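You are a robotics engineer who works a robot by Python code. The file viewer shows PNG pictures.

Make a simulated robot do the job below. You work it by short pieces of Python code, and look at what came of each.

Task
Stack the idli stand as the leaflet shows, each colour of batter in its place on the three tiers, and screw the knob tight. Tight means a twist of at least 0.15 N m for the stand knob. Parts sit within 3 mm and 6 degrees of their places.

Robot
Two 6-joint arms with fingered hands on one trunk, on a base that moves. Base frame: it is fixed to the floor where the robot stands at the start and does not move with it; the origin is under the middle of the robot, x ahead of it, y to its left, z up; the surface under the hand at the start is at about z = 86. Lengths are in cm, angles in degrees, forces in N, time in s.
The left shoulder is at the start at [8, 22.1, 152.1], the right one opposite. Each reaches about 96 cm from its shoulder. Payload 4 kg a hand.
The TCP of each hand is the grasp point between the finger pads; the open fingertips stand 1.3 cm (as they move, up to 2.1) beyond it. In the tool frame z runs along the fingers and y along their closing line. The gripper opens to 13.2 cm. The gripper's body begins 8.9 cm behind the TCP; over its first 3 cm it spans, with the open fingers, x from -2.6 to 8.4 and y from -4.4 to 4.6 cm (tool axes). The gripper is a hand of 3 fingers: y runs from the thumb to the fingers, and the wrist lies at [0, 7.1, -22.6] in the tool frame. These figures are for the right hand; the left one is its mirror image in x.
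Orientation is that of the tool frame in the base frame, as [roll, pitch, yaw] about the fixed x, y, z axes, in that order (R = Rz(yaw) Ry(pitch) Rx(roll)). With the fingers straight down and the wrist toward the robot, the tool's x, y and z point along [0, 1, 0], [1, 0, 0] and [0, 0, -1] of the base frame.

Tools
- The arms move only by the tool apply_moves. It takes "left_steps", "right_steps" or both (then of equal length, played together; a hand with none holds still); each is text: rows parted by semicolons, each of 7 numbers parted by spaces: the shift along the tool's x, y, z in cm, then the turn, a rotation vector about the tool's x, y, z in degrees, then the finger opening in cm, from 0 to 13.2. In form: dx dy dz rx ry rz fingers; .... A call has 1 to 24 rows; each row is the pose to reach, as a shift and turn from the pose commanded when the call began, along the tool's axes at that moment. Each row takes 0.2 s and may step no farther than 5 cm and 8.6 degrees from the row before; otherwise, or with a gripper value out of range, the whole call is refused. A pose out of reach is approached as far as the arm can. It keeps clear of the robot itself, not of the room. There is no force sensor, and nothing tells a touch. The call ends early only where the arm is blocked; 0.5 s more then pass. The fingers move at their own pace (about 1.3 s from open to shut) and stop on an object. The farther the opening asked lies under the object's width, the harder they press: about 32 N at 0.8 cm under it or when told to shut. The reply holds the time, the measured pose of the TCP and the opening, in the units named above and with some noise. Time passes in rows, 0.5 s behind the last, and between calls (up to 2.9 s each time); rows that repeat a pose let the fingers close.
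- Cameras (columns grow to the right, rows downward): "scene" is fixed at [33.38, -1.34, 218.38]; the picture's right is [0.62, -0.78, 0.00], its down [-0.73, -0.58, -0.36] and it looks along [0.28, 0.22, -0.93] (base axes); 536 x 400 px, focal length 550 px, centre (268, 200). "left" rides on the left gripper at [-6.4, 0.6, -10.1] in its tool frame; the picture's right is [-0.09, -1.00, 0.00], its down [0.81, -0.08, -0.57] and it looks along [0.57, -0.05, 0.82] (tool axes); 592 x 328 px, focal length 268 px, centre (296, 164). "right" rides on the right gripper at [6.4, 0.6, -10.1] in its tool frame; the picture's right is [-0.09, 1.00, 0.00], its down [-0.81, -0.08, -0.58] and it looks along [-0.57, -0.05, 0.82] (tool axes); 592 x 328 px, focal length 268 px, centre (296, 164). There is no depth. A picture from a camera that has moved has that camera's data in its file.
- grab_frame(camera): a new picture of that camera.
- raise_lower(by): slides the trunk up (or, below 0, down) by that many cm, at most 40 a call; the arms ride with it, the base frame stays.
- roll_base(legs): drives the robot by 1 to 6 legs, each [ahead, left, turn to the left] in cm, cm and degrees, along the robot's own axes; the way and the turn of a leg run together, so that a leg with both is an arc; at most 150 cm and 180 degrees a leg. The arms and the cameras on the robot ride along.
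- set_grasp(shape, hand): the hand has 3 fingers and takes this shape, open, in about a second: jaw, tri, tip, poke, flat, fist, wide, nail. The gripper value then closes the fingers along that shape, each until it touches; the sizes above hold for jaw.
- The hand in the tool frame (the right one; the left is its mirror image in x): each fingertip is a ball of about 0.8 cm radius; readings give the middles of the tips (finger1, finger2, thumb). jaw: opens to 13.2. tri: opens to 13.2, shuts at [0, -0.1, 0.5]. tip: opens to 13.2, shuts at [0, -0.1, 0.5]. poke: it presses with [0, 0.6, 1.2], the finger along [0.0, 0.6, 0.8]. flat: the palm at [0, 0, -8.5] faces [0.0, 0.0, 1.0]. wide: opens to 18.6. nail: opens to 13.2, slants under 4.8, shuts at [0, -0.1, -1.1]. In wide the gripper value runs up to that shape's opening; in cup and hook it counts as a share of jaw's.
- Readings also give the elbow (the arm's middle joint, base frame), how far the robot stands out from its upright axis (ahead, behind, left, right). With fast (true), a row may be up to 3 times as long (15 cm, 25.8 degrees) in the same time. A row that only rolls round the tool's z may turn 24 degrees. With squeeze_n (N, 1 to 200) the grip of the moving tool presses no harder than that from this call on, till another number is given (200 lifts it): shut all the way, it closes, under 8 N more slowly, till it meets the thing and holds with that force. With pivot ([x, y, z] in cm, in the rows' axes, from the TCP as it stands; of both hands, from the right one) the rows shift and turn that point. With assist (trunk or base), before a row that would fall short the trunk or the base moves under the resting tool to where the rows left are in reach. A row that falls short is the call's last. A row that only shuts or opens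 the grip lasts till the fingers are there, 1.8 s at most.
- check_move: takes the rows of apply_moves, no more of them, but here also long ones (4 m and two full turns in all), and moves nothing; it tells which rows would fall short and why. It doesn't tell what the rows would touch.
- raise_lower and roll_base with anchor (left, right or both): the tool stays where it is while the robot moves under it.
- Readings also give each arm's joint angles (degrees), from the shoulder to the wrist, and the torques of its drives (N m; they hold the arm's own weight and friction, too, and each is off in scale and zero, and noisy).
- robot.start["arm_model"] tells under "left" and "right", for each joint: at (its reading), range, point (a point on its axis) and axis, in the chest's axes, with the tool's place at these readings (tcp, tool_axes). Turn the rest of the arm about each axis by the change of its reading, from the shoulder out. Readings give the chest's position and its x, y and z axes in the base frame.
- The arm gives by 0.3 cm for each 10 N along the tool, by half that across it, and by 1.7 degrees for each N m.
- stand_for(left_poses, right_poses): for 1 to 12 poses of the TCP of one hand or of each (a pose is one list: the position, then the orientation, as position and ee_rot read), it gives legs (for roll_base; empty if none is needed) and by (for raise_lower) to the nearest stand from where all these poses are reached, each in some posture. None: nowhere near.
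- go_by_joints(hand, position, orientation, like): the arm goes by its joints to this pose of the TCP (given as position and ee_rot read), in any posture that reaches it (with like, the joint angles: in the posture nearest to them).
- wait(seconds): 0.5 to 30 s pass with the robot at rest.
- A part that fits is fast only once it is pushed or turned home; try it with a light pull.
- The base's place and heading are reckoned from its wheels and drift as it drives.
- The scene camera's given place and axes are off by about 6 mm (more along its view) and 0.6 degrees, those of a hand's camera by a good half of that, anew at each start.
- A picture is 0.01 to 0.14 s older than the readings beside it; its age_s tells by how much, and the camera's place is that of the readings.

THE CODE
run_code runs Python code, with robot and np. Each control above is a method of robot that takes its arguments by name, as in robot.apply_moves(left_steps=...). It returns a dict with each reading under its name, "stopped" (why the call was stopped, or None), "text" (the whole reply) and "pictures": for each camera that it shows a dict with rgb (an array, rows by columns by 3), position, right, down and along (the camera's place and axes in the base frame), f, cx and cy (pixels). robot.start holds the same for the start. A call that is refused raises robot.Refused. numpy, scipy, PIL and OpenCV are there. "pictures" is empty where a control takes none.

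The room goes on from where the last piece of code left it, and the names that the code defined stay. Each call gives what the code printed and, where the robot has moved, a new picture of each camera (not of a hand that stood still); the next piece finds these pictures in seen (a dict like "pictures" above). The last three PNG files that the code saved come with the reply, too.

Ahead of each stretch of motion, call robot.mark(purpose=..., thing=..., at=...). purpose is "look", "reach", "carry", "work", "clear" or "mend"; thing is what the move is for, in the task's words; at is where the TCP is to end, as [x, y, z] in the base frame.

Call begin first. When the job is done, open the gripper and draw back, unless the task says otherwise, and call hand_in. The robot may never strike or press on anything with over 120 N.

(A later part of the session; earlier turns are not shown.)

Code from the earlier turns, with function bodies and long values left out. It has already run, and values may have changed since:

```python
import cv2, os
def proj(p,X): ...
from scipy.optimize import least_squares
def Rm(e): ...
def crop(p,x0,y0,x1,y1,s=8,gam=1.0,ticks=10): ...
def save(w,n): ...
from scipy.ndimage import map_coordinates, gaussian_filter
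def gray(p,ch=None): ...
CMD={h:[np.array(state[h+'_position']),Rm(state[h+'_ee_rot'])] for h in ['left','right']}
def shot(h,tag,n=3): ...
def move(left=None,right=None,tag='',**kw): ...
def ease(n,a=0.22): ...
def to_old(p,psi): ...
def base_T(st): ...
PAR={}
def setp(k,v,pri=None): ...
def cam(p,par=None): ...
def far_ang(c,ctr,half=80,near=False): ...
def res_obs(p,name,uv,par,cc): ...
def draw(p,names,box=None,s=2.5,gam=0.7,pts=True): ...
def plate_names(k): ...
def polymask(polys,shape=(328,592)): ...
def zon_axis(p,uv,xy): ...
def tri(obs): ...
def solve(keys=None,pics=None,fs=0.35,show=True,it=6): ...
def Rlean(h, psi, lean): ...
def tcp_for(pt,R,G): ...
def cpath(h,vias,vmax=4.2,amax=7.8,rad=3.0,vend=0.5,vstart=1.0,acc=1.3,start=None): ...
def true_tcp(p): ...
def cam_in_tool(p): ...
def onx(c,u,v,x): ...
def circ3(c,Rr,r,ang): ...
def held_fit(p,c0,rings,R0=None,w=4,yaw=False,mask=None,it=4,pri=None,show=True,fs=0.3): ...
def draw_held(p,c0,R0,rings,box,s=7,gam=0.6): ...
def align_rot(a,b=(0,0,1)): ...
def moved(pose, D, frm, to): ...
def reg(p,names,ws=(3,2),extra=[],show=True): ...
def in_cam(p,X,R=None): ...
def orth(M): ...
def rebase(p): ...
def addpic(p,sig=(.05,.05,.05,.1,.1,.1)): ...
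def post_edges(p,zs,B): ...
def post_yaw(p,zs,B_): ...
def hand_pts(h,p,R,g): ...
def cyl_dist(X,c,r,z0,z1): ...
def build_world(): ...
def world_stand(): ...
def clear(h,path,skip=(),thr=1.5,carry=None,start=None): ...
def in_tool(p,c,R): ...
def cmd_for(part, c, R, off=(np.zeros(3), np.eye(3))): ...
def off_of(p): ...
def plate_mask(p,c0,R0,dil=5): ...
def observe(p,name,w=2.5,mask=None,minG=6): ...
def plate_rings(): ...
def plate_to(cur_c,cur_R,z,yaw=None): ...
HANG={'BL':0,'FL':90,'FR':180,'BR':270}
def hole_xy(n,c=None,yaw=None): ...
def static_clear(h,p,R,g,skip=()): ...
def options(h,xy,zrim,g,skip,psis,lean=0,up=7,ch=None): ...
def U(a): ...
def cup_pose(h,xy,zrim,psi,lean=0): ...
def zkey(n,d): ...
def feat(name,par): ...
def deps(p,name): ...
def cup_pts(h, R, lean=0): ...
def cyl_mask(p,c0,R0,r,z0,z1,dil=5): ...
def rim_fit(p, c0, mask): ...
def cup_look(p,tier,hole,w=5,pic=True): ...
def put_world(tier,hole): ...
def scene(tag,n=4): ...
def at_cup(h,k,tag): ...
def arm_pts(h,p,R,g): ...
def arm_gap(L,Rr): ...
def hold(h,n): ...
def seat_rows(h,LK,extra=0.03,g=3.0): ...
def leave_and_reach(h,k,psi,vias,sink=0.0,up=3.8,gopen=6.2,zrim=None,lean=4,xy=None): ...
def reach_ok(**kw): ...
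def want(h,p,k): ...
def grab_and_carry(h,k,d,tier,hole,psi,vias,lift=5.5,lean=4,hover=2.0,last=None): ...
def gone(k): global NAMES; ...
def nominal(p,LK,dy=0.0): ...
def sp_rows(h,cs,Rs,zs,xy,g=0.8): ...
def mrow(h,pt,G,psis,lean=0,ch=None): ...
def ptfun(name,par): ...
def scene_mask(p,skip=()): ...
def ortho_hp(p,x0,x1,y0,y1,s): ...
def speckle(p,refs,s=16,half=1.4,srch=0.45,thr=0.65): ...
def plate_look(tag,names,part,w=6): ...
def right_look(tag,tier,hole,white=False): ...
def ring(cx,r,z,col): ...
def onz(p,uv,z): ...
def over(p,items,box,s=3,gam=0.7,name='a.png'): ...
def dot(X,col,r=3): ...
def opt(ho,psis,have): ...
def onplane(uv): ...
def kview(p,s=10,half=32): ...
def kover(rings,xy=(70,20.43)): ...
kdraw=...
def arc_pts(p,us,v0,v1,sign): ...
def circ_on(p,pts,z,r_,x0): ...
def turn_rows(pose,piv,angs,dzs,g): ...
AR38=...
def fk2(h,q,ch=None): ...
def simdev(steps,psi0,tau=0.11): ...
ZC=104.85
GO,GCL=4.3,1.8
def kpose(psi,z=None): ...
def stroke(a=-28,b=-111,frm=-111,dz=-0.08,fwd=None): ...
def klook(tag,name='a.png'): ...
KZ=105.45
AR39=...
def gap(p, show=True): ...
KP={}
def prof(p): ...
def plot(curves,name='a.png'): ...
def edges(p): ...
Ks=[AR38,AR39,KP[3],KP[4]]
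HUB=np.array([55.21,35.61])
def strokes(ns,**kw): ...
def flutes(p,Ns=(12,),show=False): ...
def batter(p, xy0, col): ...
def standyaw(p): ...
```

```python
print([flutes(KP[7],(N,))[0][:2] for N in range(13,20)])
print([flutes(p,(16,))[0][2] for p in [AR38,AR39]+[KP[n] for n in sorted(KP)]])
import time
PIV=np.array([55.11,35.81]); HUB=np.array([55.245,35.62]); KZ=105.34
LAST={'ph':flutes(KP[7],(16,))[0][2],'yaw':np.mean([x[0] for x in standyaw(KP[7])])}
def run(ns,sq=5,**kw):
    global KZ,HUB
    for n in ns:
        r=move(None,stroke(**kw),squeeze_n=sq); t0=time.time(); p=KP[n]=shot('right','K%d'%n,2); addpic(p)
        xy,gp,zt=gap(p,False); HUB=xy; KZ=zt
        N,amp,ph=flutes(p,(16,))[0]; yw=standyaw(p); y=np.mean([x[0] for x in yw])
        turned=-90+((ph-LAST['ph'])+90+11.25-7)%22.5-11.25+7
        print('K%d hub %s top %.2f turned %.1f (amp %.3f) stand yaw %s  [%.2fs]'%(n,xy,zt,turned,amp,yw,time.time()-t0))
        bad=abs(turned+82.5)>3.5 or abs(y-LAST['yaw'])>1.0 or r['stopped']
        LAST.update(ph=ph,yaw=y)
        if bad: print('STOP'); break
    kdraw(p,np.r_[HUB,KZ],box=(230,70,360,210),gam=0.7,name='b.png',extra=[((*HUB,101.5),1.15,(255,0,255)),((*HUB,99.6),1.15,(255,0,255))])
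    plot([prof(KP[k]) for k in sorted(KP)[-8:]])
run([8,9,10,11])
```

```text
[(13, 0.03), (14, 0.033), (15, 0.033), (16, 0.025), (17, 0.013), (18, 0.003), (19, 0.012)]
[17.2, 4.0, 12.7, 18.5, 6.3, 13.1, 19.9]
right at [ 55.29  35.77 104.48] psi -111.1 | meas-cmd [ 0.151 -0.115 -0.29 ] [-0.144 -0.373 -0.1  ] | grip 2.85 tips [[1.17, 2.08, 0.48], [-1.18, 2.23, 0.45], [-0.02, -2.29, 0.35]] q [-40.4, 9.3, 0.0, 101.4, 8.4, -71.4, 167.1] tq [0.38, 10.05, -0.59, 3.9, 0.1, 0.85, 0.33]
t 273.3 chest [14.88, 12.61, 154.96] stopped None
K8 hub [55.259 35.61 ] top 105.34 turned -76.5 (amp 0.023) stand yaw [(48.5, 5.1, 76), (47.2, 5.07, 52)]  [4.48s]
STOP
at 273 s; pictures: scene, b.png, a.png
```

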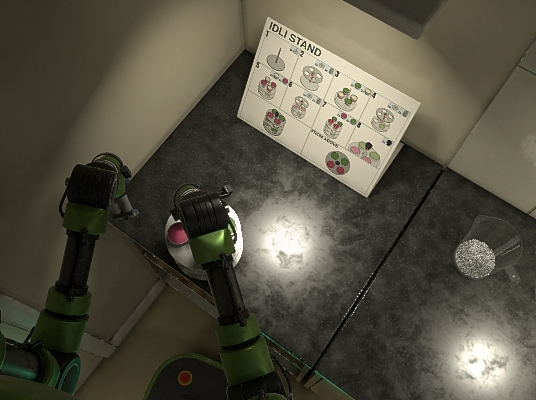

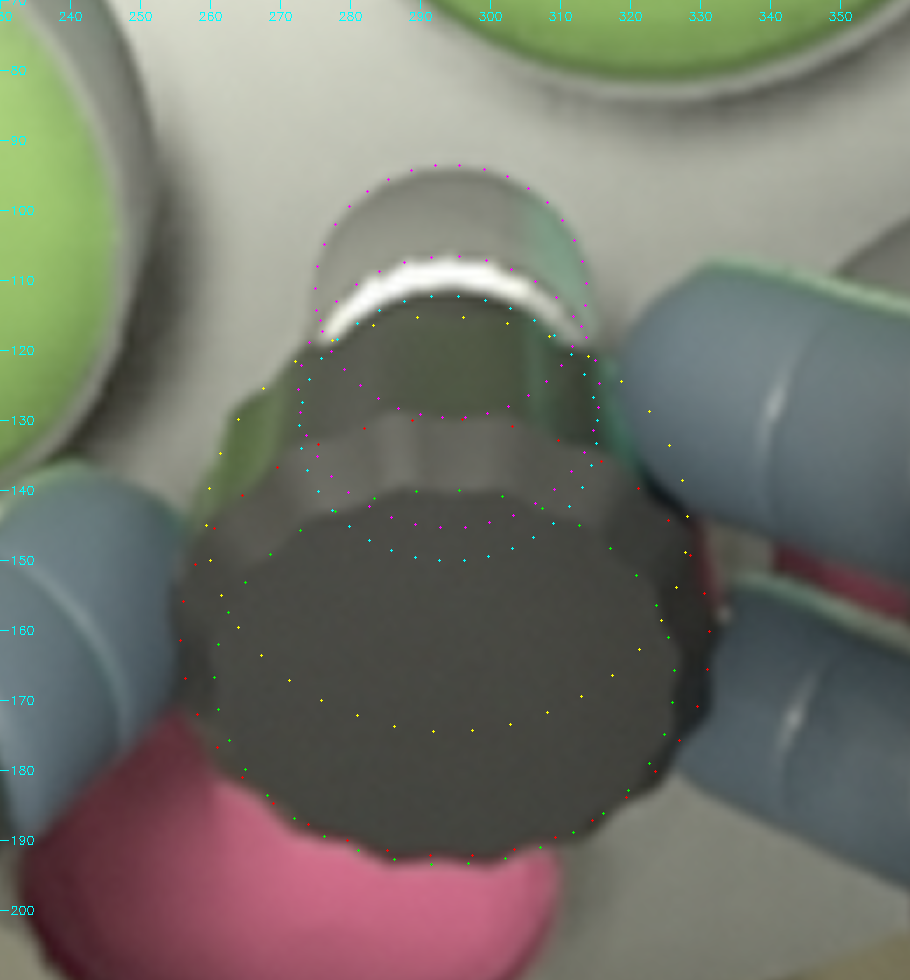

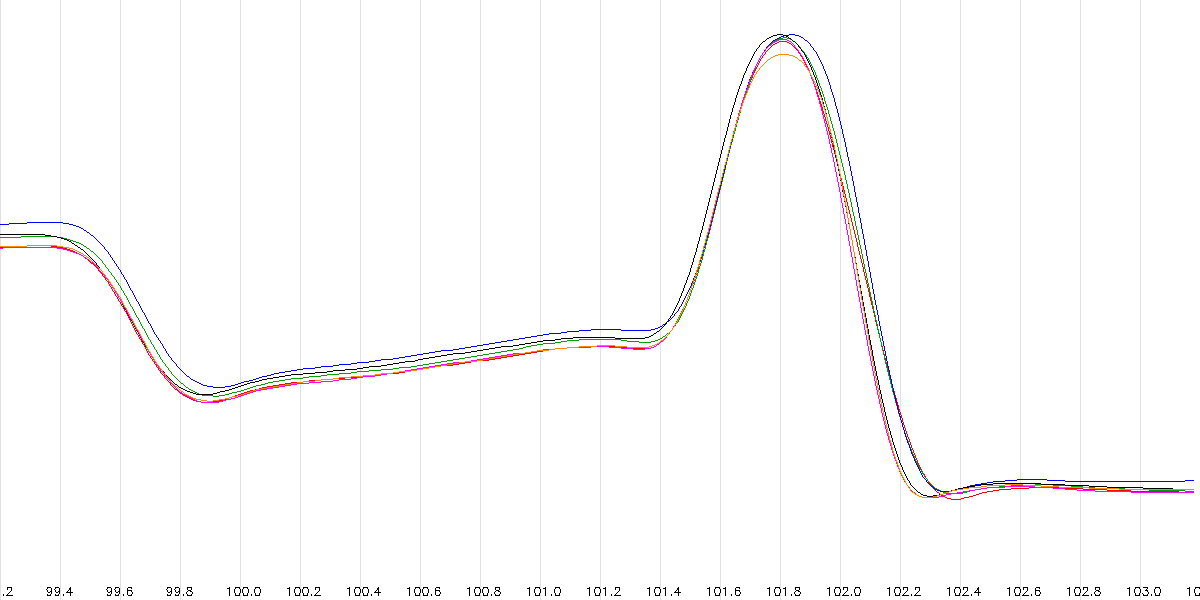

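```python
def topview(p,dz=-0.1,s=130,half=2.1,gam=0.5):
    xy,_,zt=gap(p,False); c=cam(p); n=int(2*half*s); a=(np.arange(n)-n/2)/s
    X,Y=np.meshgrid(-a,-a,indexing='ij'); P=np.c_[xy[0]+X.ravel(),xy[1]+Y.ravel(),np.full(n*n,zt+dz)]; uv=proj(c,P)
    im=np.stack([map_coordinates(p['rgb'][...,k].astype(float),[uv[:,1]-.5,uv[:,0]-.5],order=3) for k in range(3)],-1).reshape(n,n,3)
    im=(255*np.clip((im-25)/95,0,1)**0.8).astype(np.uint8).copy()
    for b in np.radians(np.arange(0,360,22.5)):
        cv2.line(im,(int(n/2-1.85*s*np.sin(b)),int(n/2-1.85*s*np.cos(b))),(int(n/2-2.0*s*np.sin(b)),int(n/2-2.0*s*np.cos(b))),(255,0,0),1)
    cv2.putText(im,p['tag'],(10,25),0,.7,(255,0,0),2)
    return im
ims=[topview(p,-0.3) for p in (KP[5],KP[6],KP[7],KP[8])]
save(np.vstack([np.hstack(ims[:2]),np.hstack(ims[2:])]),'a.png')
```

```text
at 273 s; pictures: a.png
```

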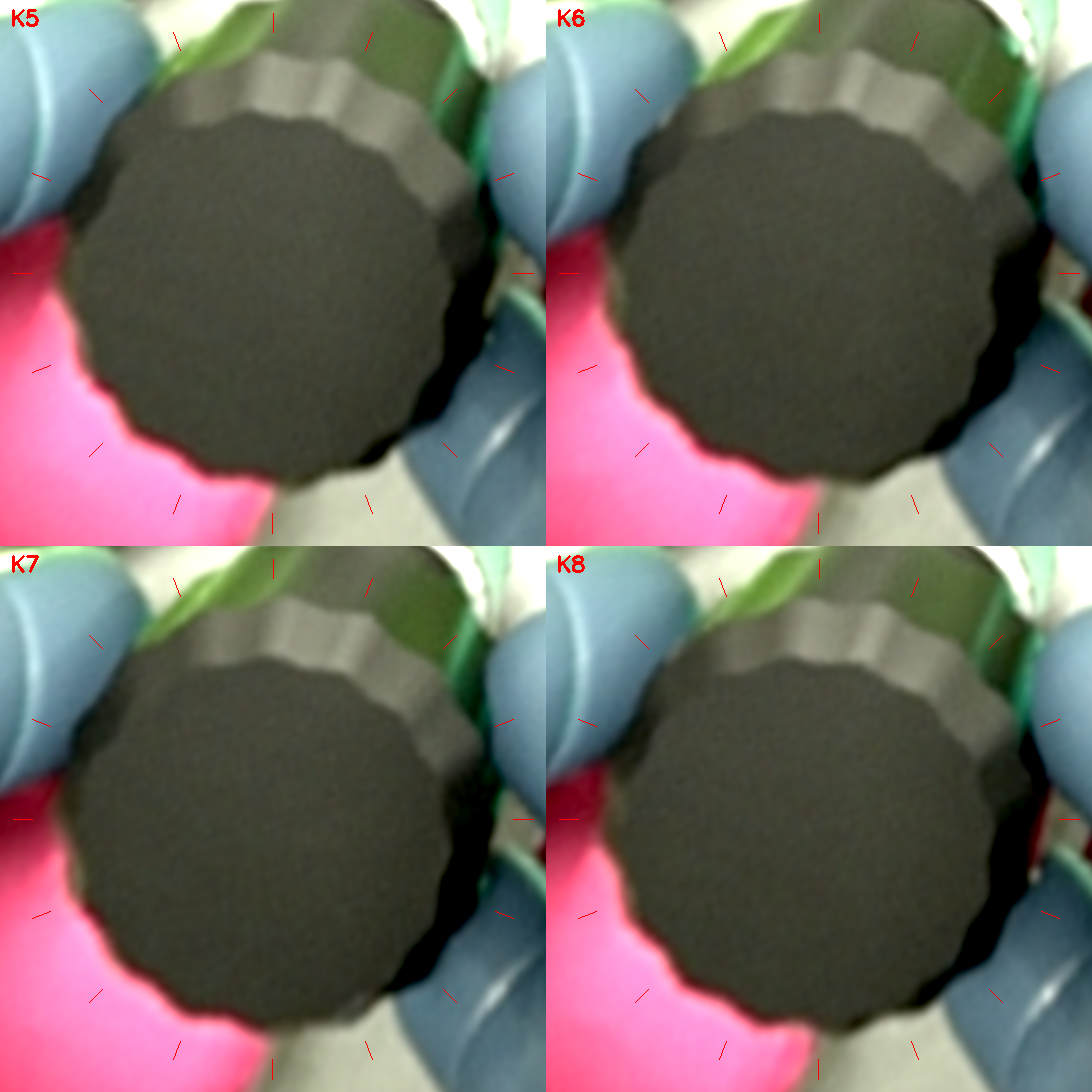

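```python
def run(ns,sq=5,lo=-86,hi=-72,**kw):
    global KZ,HUB
    for n in ns:
        r=move(None,stroke(**kw),squeeze_n=sq); p=KP[n]=shot('right','K%d'%n,2); addpic(p)
        xy,gp,zt=gap(p,False); HUB=xy; KZ=zt
        N,amp,ph=flutes(p,(16,))[0]; yw=standyaw(p); y=np.mean([x[0] for x in yw])
        turned=((ph-LAST['ph'])+79+11.25)%22.5-11.25-79
        print('K%d hub %s top %.2f turned %.1f (amp %.3f) stand yaw %s'%(n,xy,zt,turned,amp,yw),'edges',np.round(edges(p),2))
        bad=not(lo<turned<hi) or abs(y-LAST['yaw'])>1.0 or r['stopped']
        LAST.update(ph=ph,yaw=y)
        if bad: print('STOP'); break
    kdraw(p,np.r_[HUB,KZ],box=(230,70,360,210),gam=0.7,name='b.png',extra=[((*HUB,101.5),1.15,(255,0,255)),((*HUB,99.6),1.15,(255,0,255))])
    plot([prof(KP[k]) for k in sorted(KP)[-8:]])
run([9,10,11,12,13])
```

```text
right at [ 55.31  35.77 104.51] psi -110.7 | meas-cmd [ 0.171 -0.115 -0.26 ] [-0.271 -0.432  0.3  ] | grip 2.78 tips [[1.17, 2.08, 0.48], [-1.18, 2.23, 0.45], [-0.02, -2.14, 0.45]] q [-40.5, 9.3, 0.0, 101.5, 8.5, -71.7, 166.7] tq [0.4, 10.23, -0.54, 4.25, 0.31, 0.32, 0.44]
t 279.5 chest [15.04, 12.66, 155.03] stopped None
K9 hub [55.265 35.633] top 105.33 turned -86.4 (amp 0.034) stand yaw [(48.7, 5.11, 76), (46.9, 5.08, 52)] edges [101.58 102.06 257.46]
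STOP
at 280 s; pictures: scene, b.png, a.png
```

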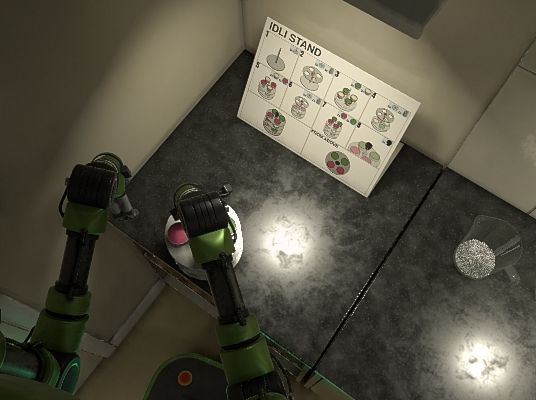

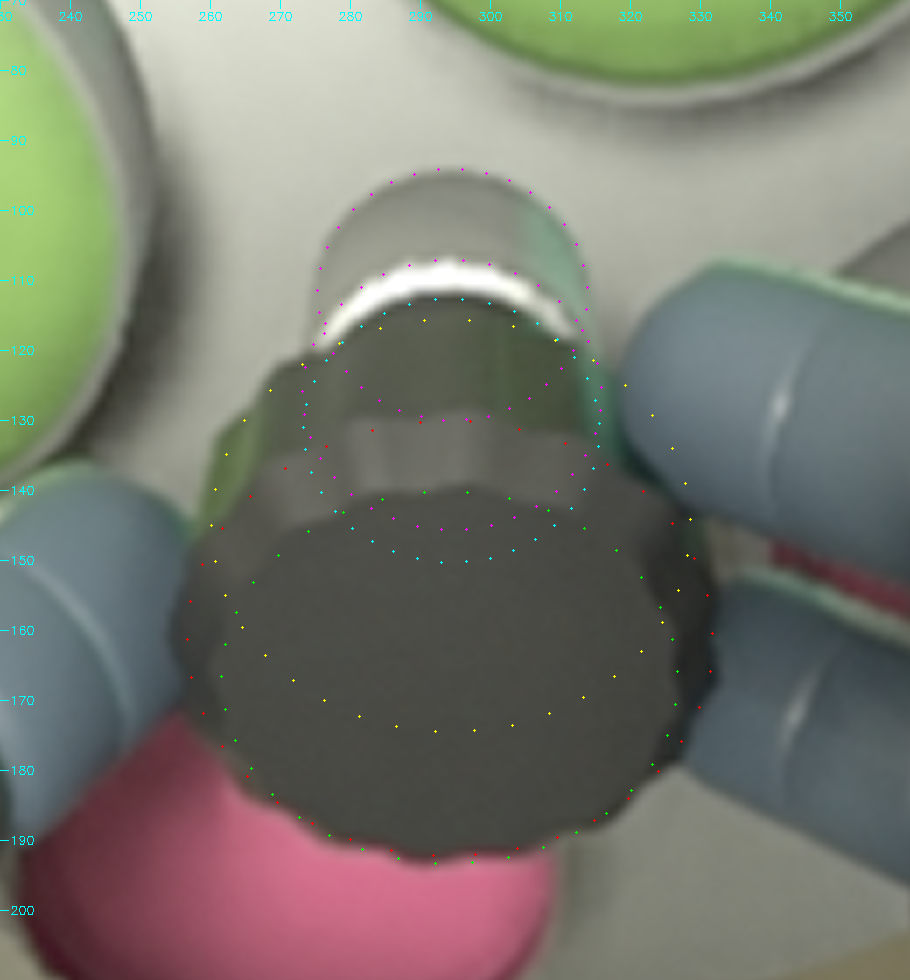

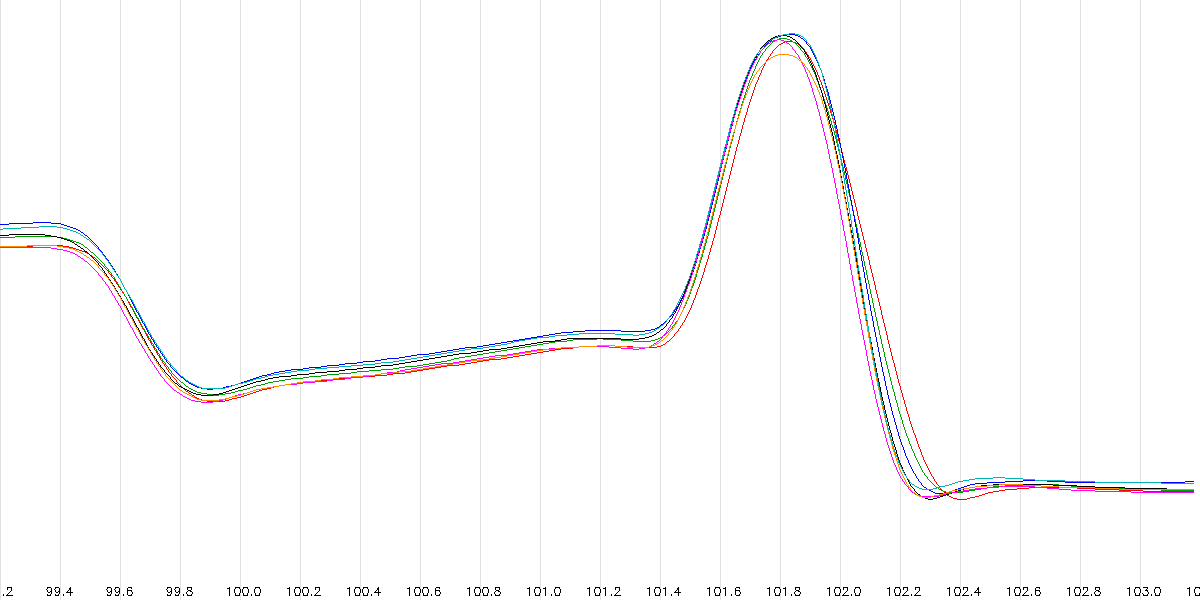

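```python
AL40=shot('left','side1',8); addpic(AL40)
print(proj(cam(AL40),np.array([[*PAR['base'],101.5],[*PAR['base'],105.3]])),cam(AL40)['position'])
w=crop(AL40,120,190,260,300,8,0.55); save(w,'a.png')
S32=scene('32'); save(crop(S32,155,175,255,290,8,0.7),'b.png')
```

```text
[[173.749 249.176]
 [156.518 291.414]] [ 44.109  56.862 115.248]
at 280 s; pictures: a.png, b.png
```

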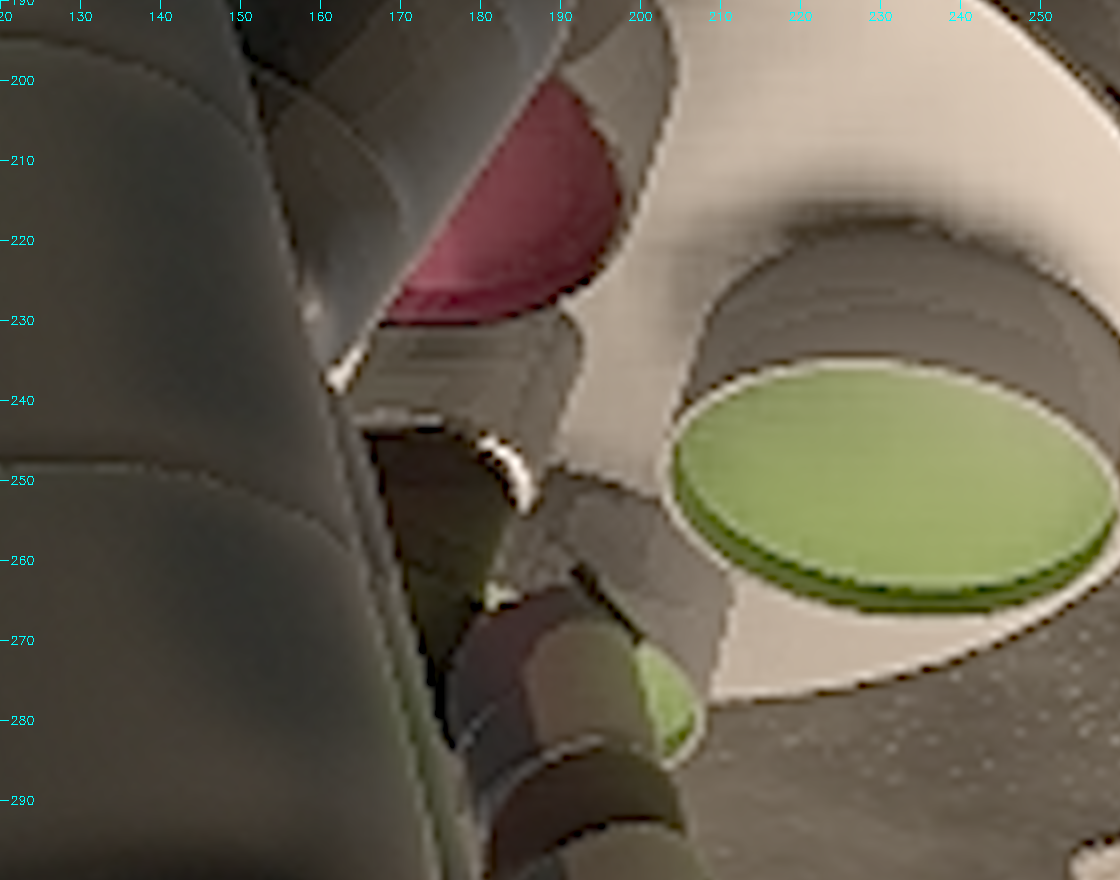

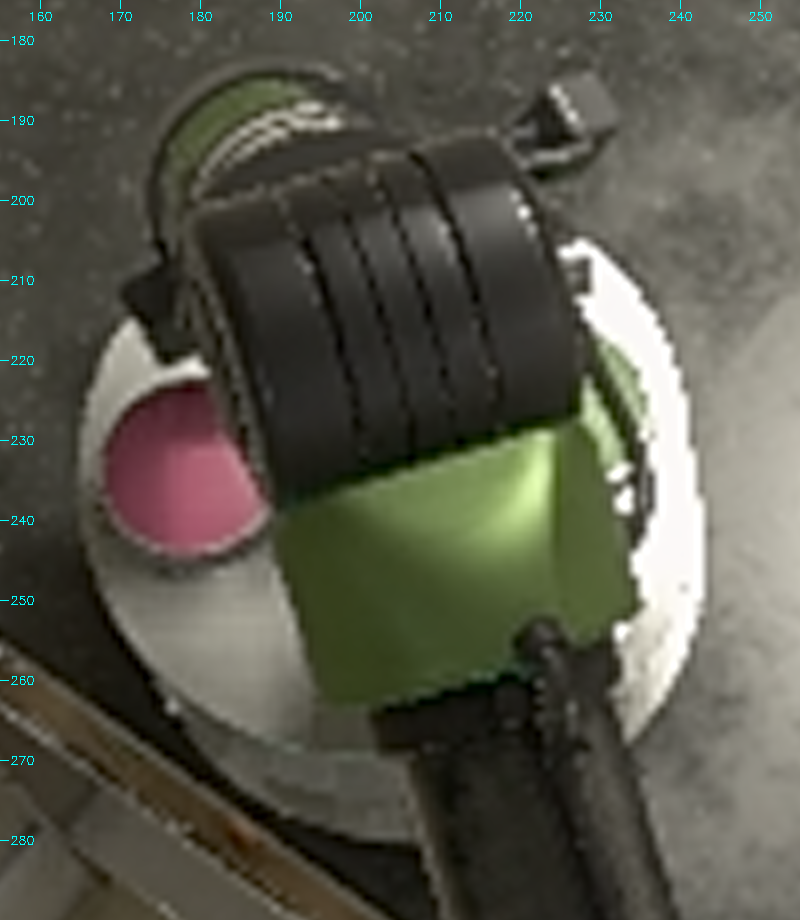

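```python
rows=stroke()[:9]
r=move(None,rows,squeeze_n=5); PA=shot('right','K10a',4); addpic(PA)
r=move(None,[(*kpose(a),GCL) for a in (-32,-37,-39)]); PB=shot('right','K10b',4); addpic(PB)
ws=[crop(q,245,85,345,205,6,0.6) for q in (PA,PB)]; save(np.hstack(ws),'a.png')
for q in (KP[9],PA,PB): gap(q); print(flutes(q,(16,)))
```

```text
right at [ 55.21  35.72 104.41] psi -27.8 | meas-cmd [ 0.171 -0.128 -0.44 ] [-0.369 -0.483  0.201] | grip 2.79 tips [[1.17, 2.08, 0.48], [-1.18, 2.23, 0.45], [0.01, -2.26, 0.42]] q [-34.5, 21.1, 0.0, 85.0, 41.5, -110.0, 91.2] tq [1.96, 14.51, -0.54, 4.37, 0.17, 0.08, 0.24]
t 283.3 chest [15.0, 12.7, 155.03] stopped None
right at [ 55.22  35.73 104.41] psi -38.8 | meas-cmd [ 0.172 -0.13  -0.44 ] [-0.314 -0.389  0.2  ] | grip 2.78 tips [[1.17, 2.08, 0.48], [-1.18, 2.23, 0.45], [0.01, -2.26, 0.42]] q [-34.3, 19.0, 0.0, 88.1, 40.9, -103.9, 100.0] tq [2.55, 13.26, -0.6, 4.22, 0.0, 0.25, 0.3]
t 284.2 chest [15.0, 12.71, 155.03] stopped None
K9 hub [55.292 35.668] gap px 3.72 top z 105.346 tcp z 104.55 hub in tool [-0.04  0.11]
[(16, 0.034, 13.9)]
K10a hub [55.329 35.746] gap px 2.48 top z 105.240 tcp z 104.40 hub in tool [0.04 0.1 ]
[(16, 0.026, 15.8)]
K10b hub [55.268 35.687] gap px 2.82 top z 105.244 tcp z 104.45 hub in tool [0.03 0.1 ]
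[(16, 0.022, 6.3)]
at 284 s; pictures: scene, right, a.png
```

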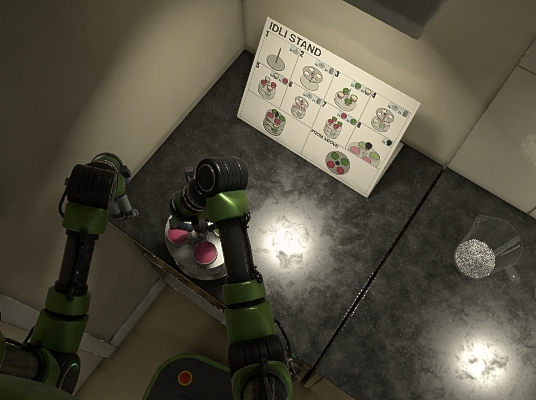

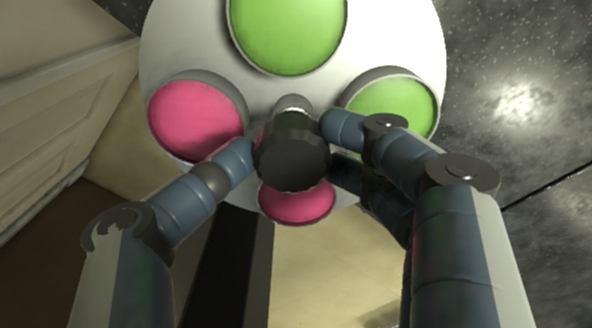

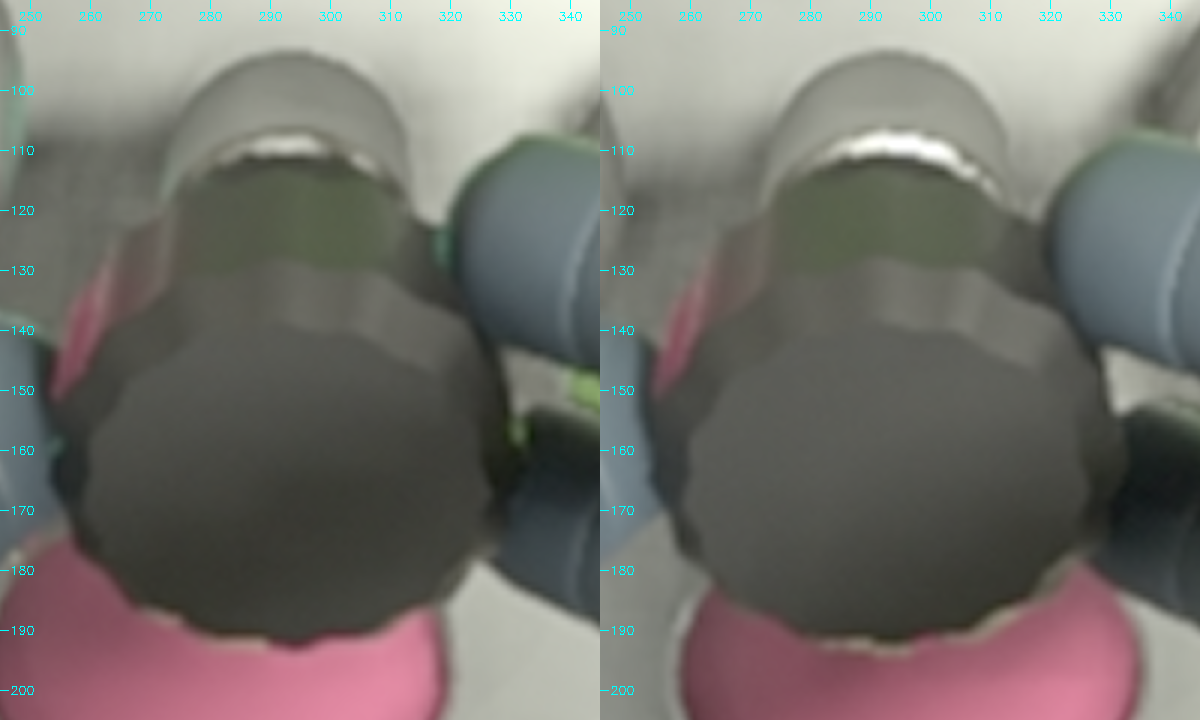

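```python
def kinfo(p):
    addpic(p) if 'd_right'+p['tag'] not in PAR else None
    global HUB,KZ
    xy,gp,zt=gap(p,False); HUB=xy; N,amp,ph=flutes(p,(16,))[0]; t,R=true_tcp(p); psi=np.degrees(np.arctan2(R[1,1],R[0,1]))
    try: yw=standyaw(p)
    except Exception as e: yw=None
    print(p['tag'],'psi %.1f hub %s top %.2f phase world %.1f in tool %.1f (amp %.3f) yaw %s'%(psi,xy,zt,ph,(ph-psi)%22.5,amp,yw))
    return ph
r=move(None,[(*kpose(a,ZC-0.08*(-39-a)/72),GCL) for a in (-44,-54,-66,-78,-90,-101,-108,-111)]); KP[10]=shot('right','K10',4)
for q in (PA,PB,KP[10]): kinfo(q)
AL41=shot('left','side2',8); addpic(AL41)
save(np.hstack([crop(q,155,225,200,275,12,0.55) for q in (AL40,AL41)]),'a.png')
```

```text
right at [ 55.3   35.88 104.48] psi -111.0 | meas-cmd [ 0.161 -0.005 -0.29 ] [ 0.079 -0.352  0.001] | grip 2.68 tips [[1.13, 2.25, 0.5], [-1.18, 2.23, 0.45], [-0.06, -2.21, 0.36]] q [-40.5, 9.2, 0.0, 101.5, 8.5, -71.3, 167.0] tq [-0.14, 9.01, -0.62, 3.67, 0.23, 0.17, 0.43]
t 286.3 chest [15.03, 12.66, 155.03] stopped None
K10a psi -27.8 hub [55.329 35.746] top 105.24 phase world 16.8 in tool 22.1 (amp 0.028) yaw [(48.2, 5.02, 50), (49.0, 5.12, 33)]
K10b psi -38.9 hub [55.268 35.684] top 105.24 phase world 5.9 in tool 22.3 (amp 0.023) yaw [(48.2, 5.07, 50), (47.1, 5.13, 46)]
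K10 psi -111.0 hub [55.265 35.597] top 105.33 phase world 22.4 in tool 20.9 (amp 0.017) yaw [(48.7, 5.13, 76), (47.2, 5.07, 52)]
at 286 s; pictures: scene, right, a.png
```

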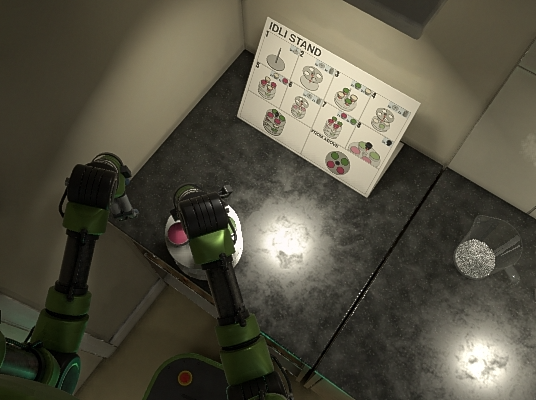

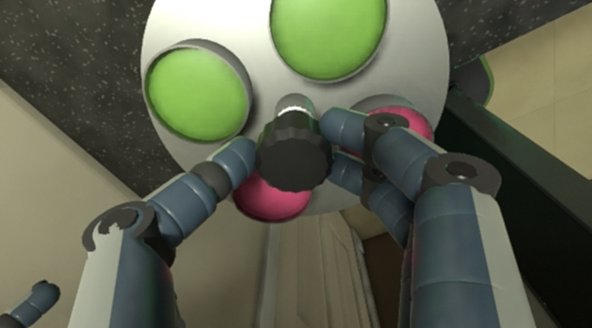

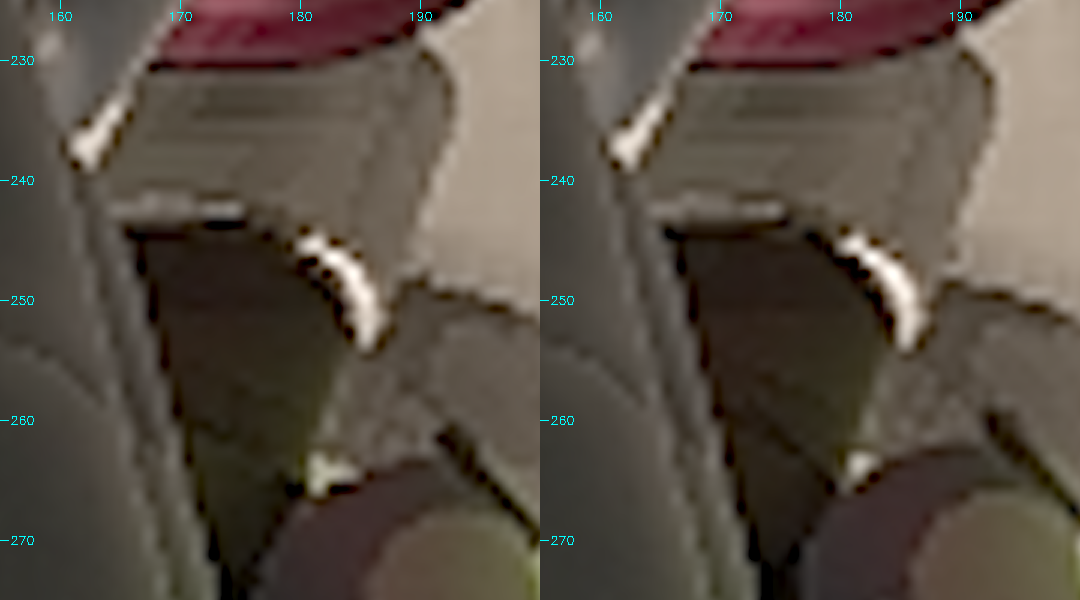

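```python
MK2=np.zeros((328,592),bool); MK2[112:,150:470]=True; MK2[190:,:]=True; MK2[:,:120]=True; MK2[205:226,290:345]=False
def platefit(p):
    return held_fit(p,np.r_[HUB,99.6],plate_rings()[:1],Rm([0,0,46.8]),w=4,mask=MK2,it=4,show=False)
def ktop(p):
    # far silhouette and near chamfer edge in pixels
    t,R=true_tcp(p); u2,v2=proj(cam(p),np.array([[*(HUB-1.37*R[:2,0]),105.35]]))[0]; us=np.arange(272,305,1.0)
    fs=arc_pts(p,us,lambda u:v2-8-(u-u2)**2/60,lambda u:v2+6-(u-u2)**2/70,1); return fs[:,1].mean()
for p in [AR38,AR39]+[KP[n] for n in sorted(KP)]:
    cp,Rp=platefit(p); t,R=true_tcp(p); xy,_,zt=gap(p,False); zs,v=prof(p); lo=np.median(v[zs>102.9]); i=np.argmax(v*((zs>101.2)&(zs<102.6))); j=i+np.argmax(v[i:]<lo+25)
    print(p['tag'],'plate',cp,'n',Rp[:2,2],'hub',xy,'top %.3f'%zt,'far v %.2f'%ktop(p),'foot %.2f'%zs[j],'tcp z %.2f'%t[2])
def leftprof(p):
    g=gray(p); vv=np.arange(225,256,0.05); return vv,np.mean([map_coordinates(g,[vv-.5,np.full_like(vv,u)-.5],order=3) for u in np.arange(168,175,1.0)],0)
def leftedges(p):
    vv,v=leftprof(p); d=np.gradient(v)
    def pk(a,b,s):
        m=(vv>a)&(vv<b); w=np.clip(s*d[m],0,None)**2; return float((vv[m]*w).sum()/w.sum())
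    return round(pk(227,232,1),2),round(pk(239,242.3,1),2),round(pk(241.5,246,-1),2)
print(leftedges(AL40),leftedges(AL41))
```

```text
K1 plate [55.103 35.712 99.643] n [-0.006  0.002] hub [55.15  35.653] top 105.463 far v 194.32 foot 102.26 tcp z 104.52
K2 plate [55.125 35.608 99.685] n [-0.007  0.001] hub [55.17  35.597] top 108.540 far v 194.48 foot 102.26 tcp z 104.57
K3 plate [55.156 35.627 99.657] n [-0.007  0.004] hub [55.225 35.618] top 105.470 far v 193.67 foot 102.26 tcp z 104.53
K4 plate [55.174 35.62  99.646] n [-0.007  0.005] hub [55.228 35.596] top 105.449 far v 193.89 foot 102.22 tcp z 104.50
K5 plate [55.179 35.645 99.618] n [-0.006  0.002] hub [55.253 35.625] top 105.411 far v 193.73 foot 102.22 tcp z 104.44
K6 plate [55.2   35.668 99.693] n [-0.008  0.004] hub [55.256 35.65 ] top 105.427 far v 191.74 foot 102.20 tcp z 104.53
K7 plate [55.184 35.66  99.61 ] n [-0.007  0.002] hub [55.251 35.606] top 105.344 far v 191.46 foot 102.18 tcp z 104.47
K8 plate [55.182 35.643 99.62 ] n [-0.009  0.005] hub [55.248 35.591] top 105.346 far v 192.14 foot 102.18 tcp z 104.48
K9 plate [55.23  35.672 99.651] n [-0.006  0.001] hub [55.27  35.632] top 105.340 far v 191.72 foot 102.14 tcp z 104.55
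K10 plate [55.201 35.649 99.665] n [-0.009  0.003] hub [55.263 35.606] top 105.319 far v 190.77 foot 102.16 tcp z 104.48
(230.92, 241.77, 243.1) (230.92, 241.81, 243.16)
at 286 s; pictures: none, as the robot has not moved
```

```python
LAST.update(ph=flutes(KP[10],(16,))[0][2]); KZ=105.32; PIV=np.array([55.13,35.81])
LP={}
def run(ns,sq=5,tol=5.5,**kw):
    global KZ,HUB
    for n in ns:
        r=move(None,stroke(**kw),squeeze_n=sq); p=KP[n]=shot('right','K%d'%n,3); addpic(p); LP[n]=shot('left','L%d'%n,2)
        xy,gp,zt=gap(p,False); HUB=xy
        if abs(zt-KZ)<0.2: KZ=zt
        N,amp,ph=flutes(p,(16,))[0]; yw=standyaw(p); y=np.mean([x[0] for x in yw]); cp,Rp=platefit(p)
        turned=((ph-LAST['ph'])+82+11.25)%22.5-11.25-82
        print('>> K%d hub %s top %.2f over plate %.3f n %s turned %.1f (amp %.3f) stand yaw %.1f'%(n,xy,zt,zt-cp[2],Rp[:2,2],turned,amp,y),'left',leftedges(LP[n]))
        bad=abs(turned+82)>tol or abs(y-LAST['yaw'])>1.0 or r['stopped']
        LAST.update(ph=ph,yaw=y)
        if bad: print('STOP'); break
    kdraw(p,np.r_[HUB,KZ],box=(230,70,360,210),gam=0.7,name='b.png',extra=[((*HUB,101.5),1.15,(255,0,255)),((*HUB,99.6),1.15,(255,0,255))])
    save(np.hstack([crop(q,155,225,200,275,12,0.55) for q in (AL41,LP[max(LP)])]),'a.png')
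run([11,12,13,14])
```

```text
right at [ 55.34  35.89 104.52] psi -110.9 | meas-cmd [ 0.181  0.005 -0.25 ] [-0.366 -0.395  0.099] | grip 2.84 tips [[1.13, 2.25, 0.5], [-1.18, 2.23, 0.45], [-0.06, -2.21, 0.36]] q [-40.5, 9.4, 0.0, 101.3, 8.5, -71.6, 166.8] tq [0.34, 11.08, -0.61, 4.44, 0.06, 1.0, 0.35]
t 291.9 chest [15.0, 12.64, 155.03] stopped None
>> K11 hub [55.295 35.702] top 105.29 over plate 5.651 n [-0.01   0.004] turned -79.4 (amp 0.025) stand yaw 48.0 left (230.96, 240.98, 242.8)
right at [ 55.32  35.84 104.5 ] psi -110.9 | meas-cmd [ 0.161 -0.045 -0.27 ] [ 0.231 -0.517  0.101] | grip 2.74 tips [[1.11, 2.08, 0.46], [-1.18, 2.23, 0.45], [-0.04, -2.42, 0.41]] q [-40.5, 9.1, 0.0, 101.6, 8.5, -71.2, 166.9] tq [0.35, 10.9, -0.73, 4.38, 0.02, 1.06, 0.32]
t 297.7 chest [14.97, 12.57, 154.93] stopped None
>> K12 hub [55.274 35.68 ] top 105.28 over plate 5.617 n [-0.009  0.002] turned -84.8 (amp 0.036) stand yaw 48.0 left (231.02, 240.93, 242.73)
right at [ 55.38  35.74 104.35] psi -111.1 | meas-cmd [ 0.221 -0.145 -0.42 ] [-0.144 -0.373 -0.1  ] | grip 2.7 tips [[1.11, 2.08, 0.46], [-1.18, 2.23, 0.45], [-0.04, -2.42, 0.41]] q [-40.4, 9.2, 0.0, 101.5, 8.4, -71.5, 167.1] tq [2.21, 10.99, -0.54, 3.55, -0.17, 0.72, 0.09]
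t 303.9 chest [14.93, 12.78, 154.93] stopped None
>> K13 hub [55.323 35.656] top 105.17 over plate 5.642 n [-0.008  0.002] turned -78.6 (amp 0.018) stand yaw 47.8 left (230.8, 241.73, 243.63)
right at [ 55.39  35.7  104.37] psi -111.2 | meas-cmd [ 0.231 -0.185 -0.4  ] [-0.201 -0.244 -0.2  ] | grip 2.84 tips [[1.11, 2.08, 0.46], [-1.25, 2.15, 0.48], [-0.04, -2.42, 0.41]] q [-40.3, 9.3, 0.0, 101.5, 8.5, -71.6, 167.0] tq [1.71, 10.07, -0.68, 3.91, -0.43, 0.94, 0.03]
t 309.8 chest [14.89, 12.76, 154.93] stopped None
>> K14 hub [55.343 35.547] top 105.17 over plate 5.629 n [-0.009  0.003] turned -81.3 (amp 0.034) stand yaw 47.8 left (230.75, 241.86, 243.34)
at 310 s; pictures: scene, b.png, a.png
```

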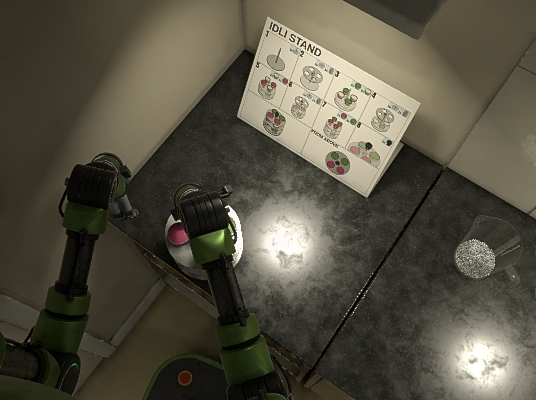

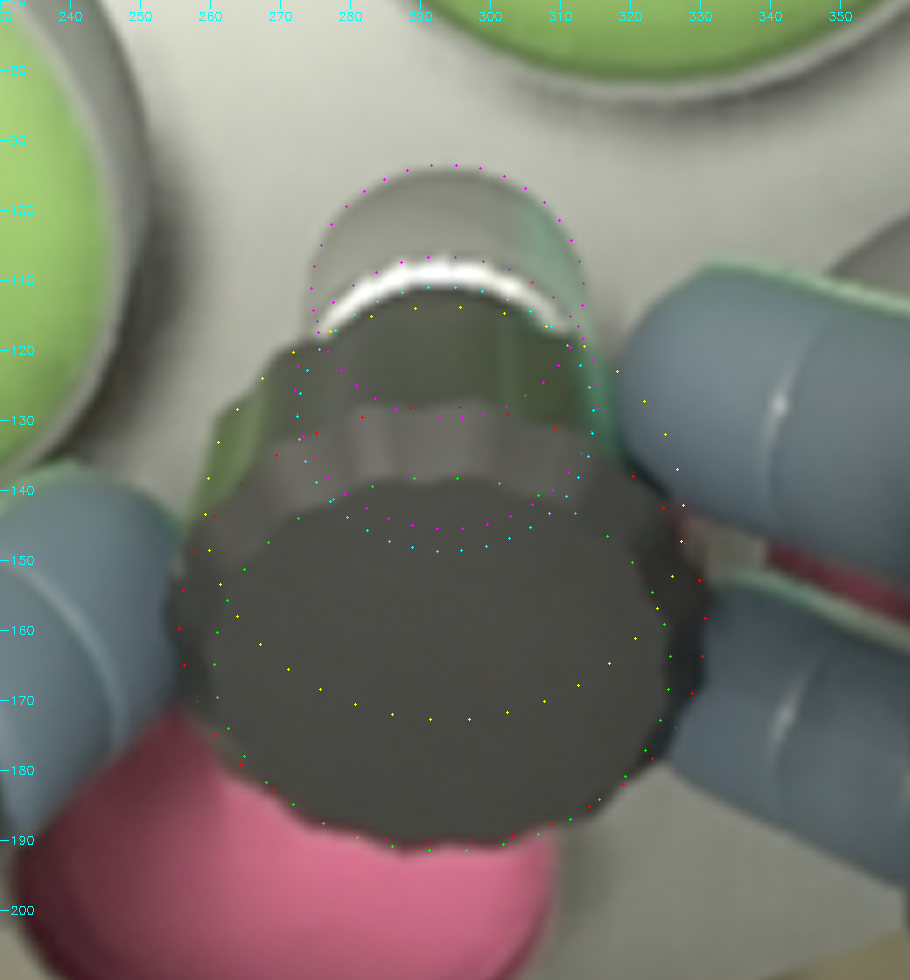

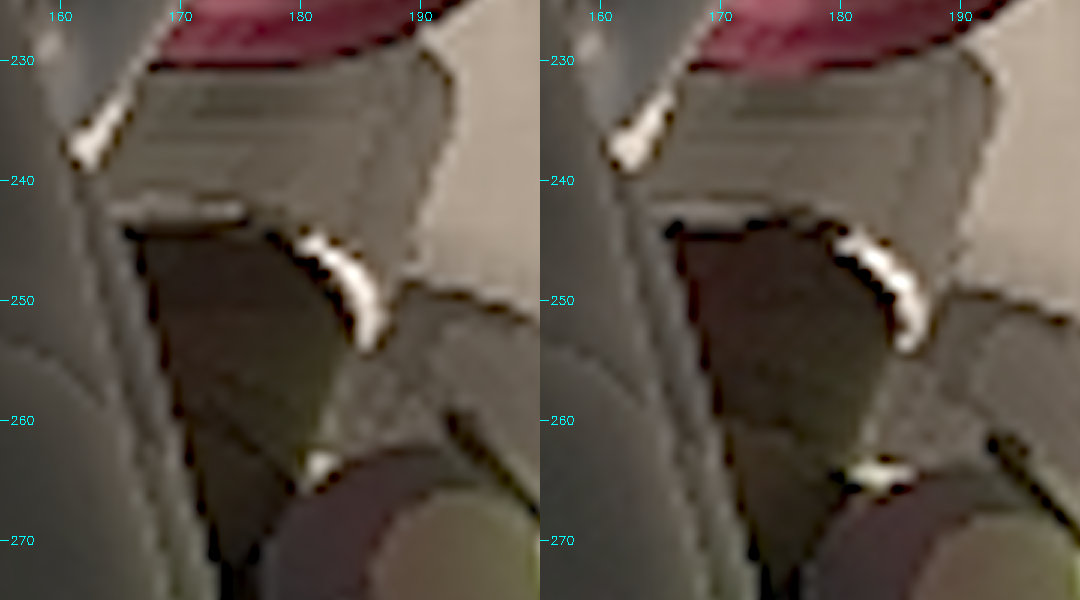

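```python
p0,R0=CMD['right']
robot.mark(purpose="work", thing="stand knob (light pull to test the thread)", at=[float(x) for x in p0+[0,0,0.4]])
r=move(None,[(p0+[0,0,0.2],R0,GCL),(p0+[0,0,0.4],R0,GCL)])
PC=shot('right','pull',4); addpic(PC); LC=shot('left','pull',4)
xy,_,zt=gap(PC); cp,Rp=platefit(PC); print('over plate',zt-cp[2],cp,leftedges(LC))
save(np.hstack([crop(q,155,225,200,275,12,0.55) for q in (LP[14],LC)]),'a.png')
save(np.hstack([crop(q,245,85,345,205,6,0.6) for q in (KP[14],PC)]),'b.png')
```

```text
right at [ 55.45  35.61 104.64] psi -111.1 | meas-cmd [ 0.291 -0.275 -0.53 ] [-0.201 -0.244 -0.1  ] | grip 2.8 tips [[1.11, 2.08, 0.46], [-1.25, 2.15, 0.48], [-0.04, -2.42, 0.41]] q [-40.3, 9.3, 0.0, 101.8, 8.5, -72.0, 167.0] tq [2.19, 12.52, -0.54, 5.52, -0.29, 0.87, 0.04]
t 310.6 chest [14.95, 12.8, 154.92] stopped None
pull hub [55.276 35.483] gap px 2.98 top z 105.218 tcp z 104.68 hub in tool [-0.05  0.09]
over plate 5.578184362178149 [55.214 35.535 99.64 ] (230.86, 241.86, 243.33)
at 311 s; pictures: scene, a.png, b.png
```

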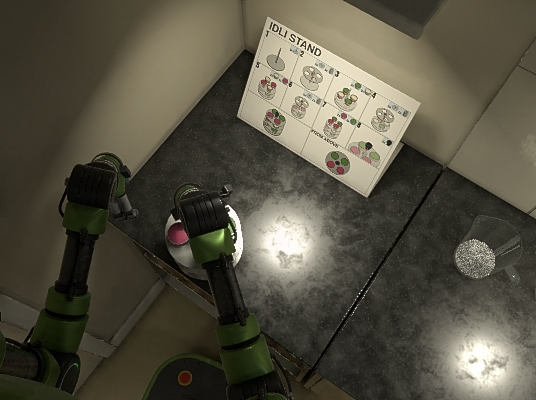

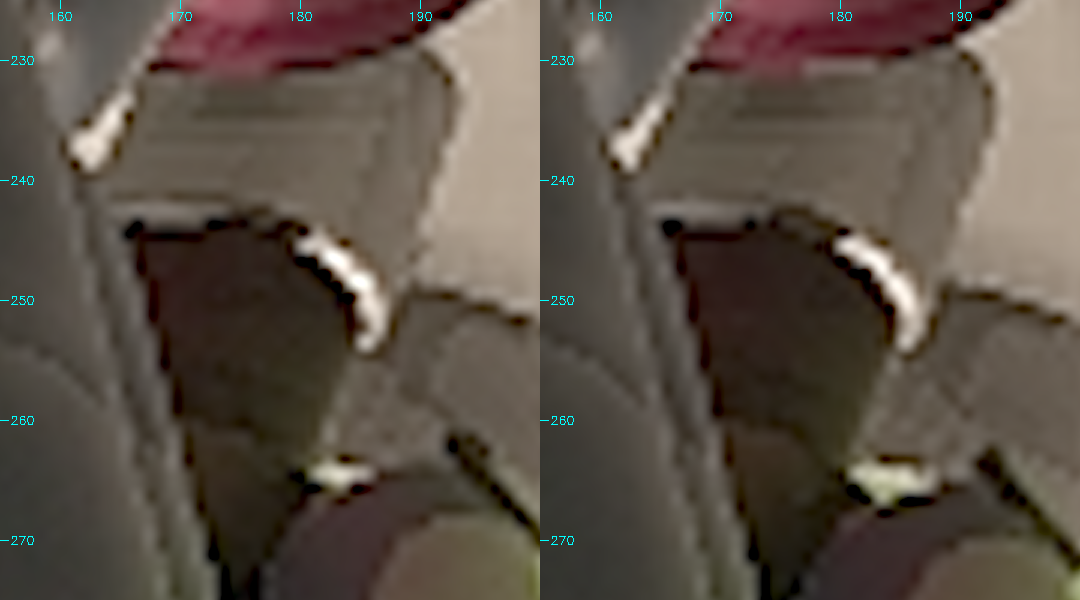

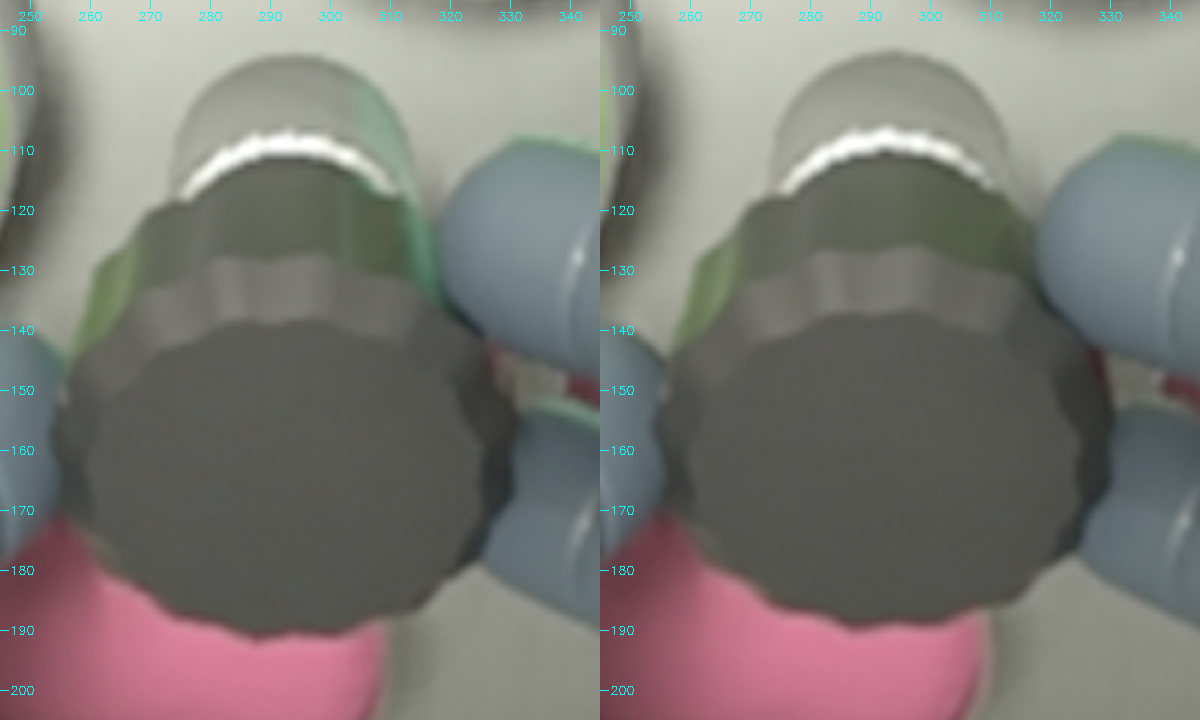

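```python
robot.mark(purpose="work", thing="stand knob", at=[float(x) for x in kpose(-111)[0]])
PIV=np.array([55.12,35.82]); KZ=105.2
run([15,16,17,18,19])
```

```text
right at [ 55.31  35.75 104.42] psi -110.8 | meas-cmd [ 0.161 -0.145 -0.35 ] [-0.2   -0.245  0.2  ] | grip 2.76 tips [[1.11, 2.08, 0.46], [-1.25, 2.15, 0.48], [-0.04, -2.42, 0.41]] q [-40.4, 9.3, 0.0, 101.3, 8.5, -71.6, 166.9] tq [0.84, 10.28, -0.62, 3.98, -0.06, 0.98, 0.26]
t 315.4 chest [14.93, 12.73, 154.93] stopped None
>> K15 hub [55.25  35.571] top 105.18 over plate 5.577 n [-0.008  0.005] turned -83.7 (amp 0.027) stand yaw 48.0 left (230.91, 241.61, 243.02)
right at [ 55.35  35.76 104.41] psi -111.0 | meas-cmd [ 0.201 -0.135 -0.36 ] [-0.179 -0.467  0.   ] | grip 3.0 tips [[1.11, 2.08, 0.46], [-1.25, 2.16, 0.51], [-0.04, -2.42, 0.41]] q [-40.5, 9.3, 0.0, 101.4, 8.3, -71.5, 166.9] tq [1.04, 11.28, -0.56, 4.51, 0.08, 0.84, 0.25]
t 321.8 chest [14.96, 12.74, 154.93] stopped None
>> K16 hub [55.246 35.598] top 105.17 over plate 5.525 n [-0.007  0.003] turned -75.9 (amp 0.018) stand yaw 48.0 left (230.92, 241.84, 243.06)
STOP
at 322 s; pictures: scene, b.png, a.png
```

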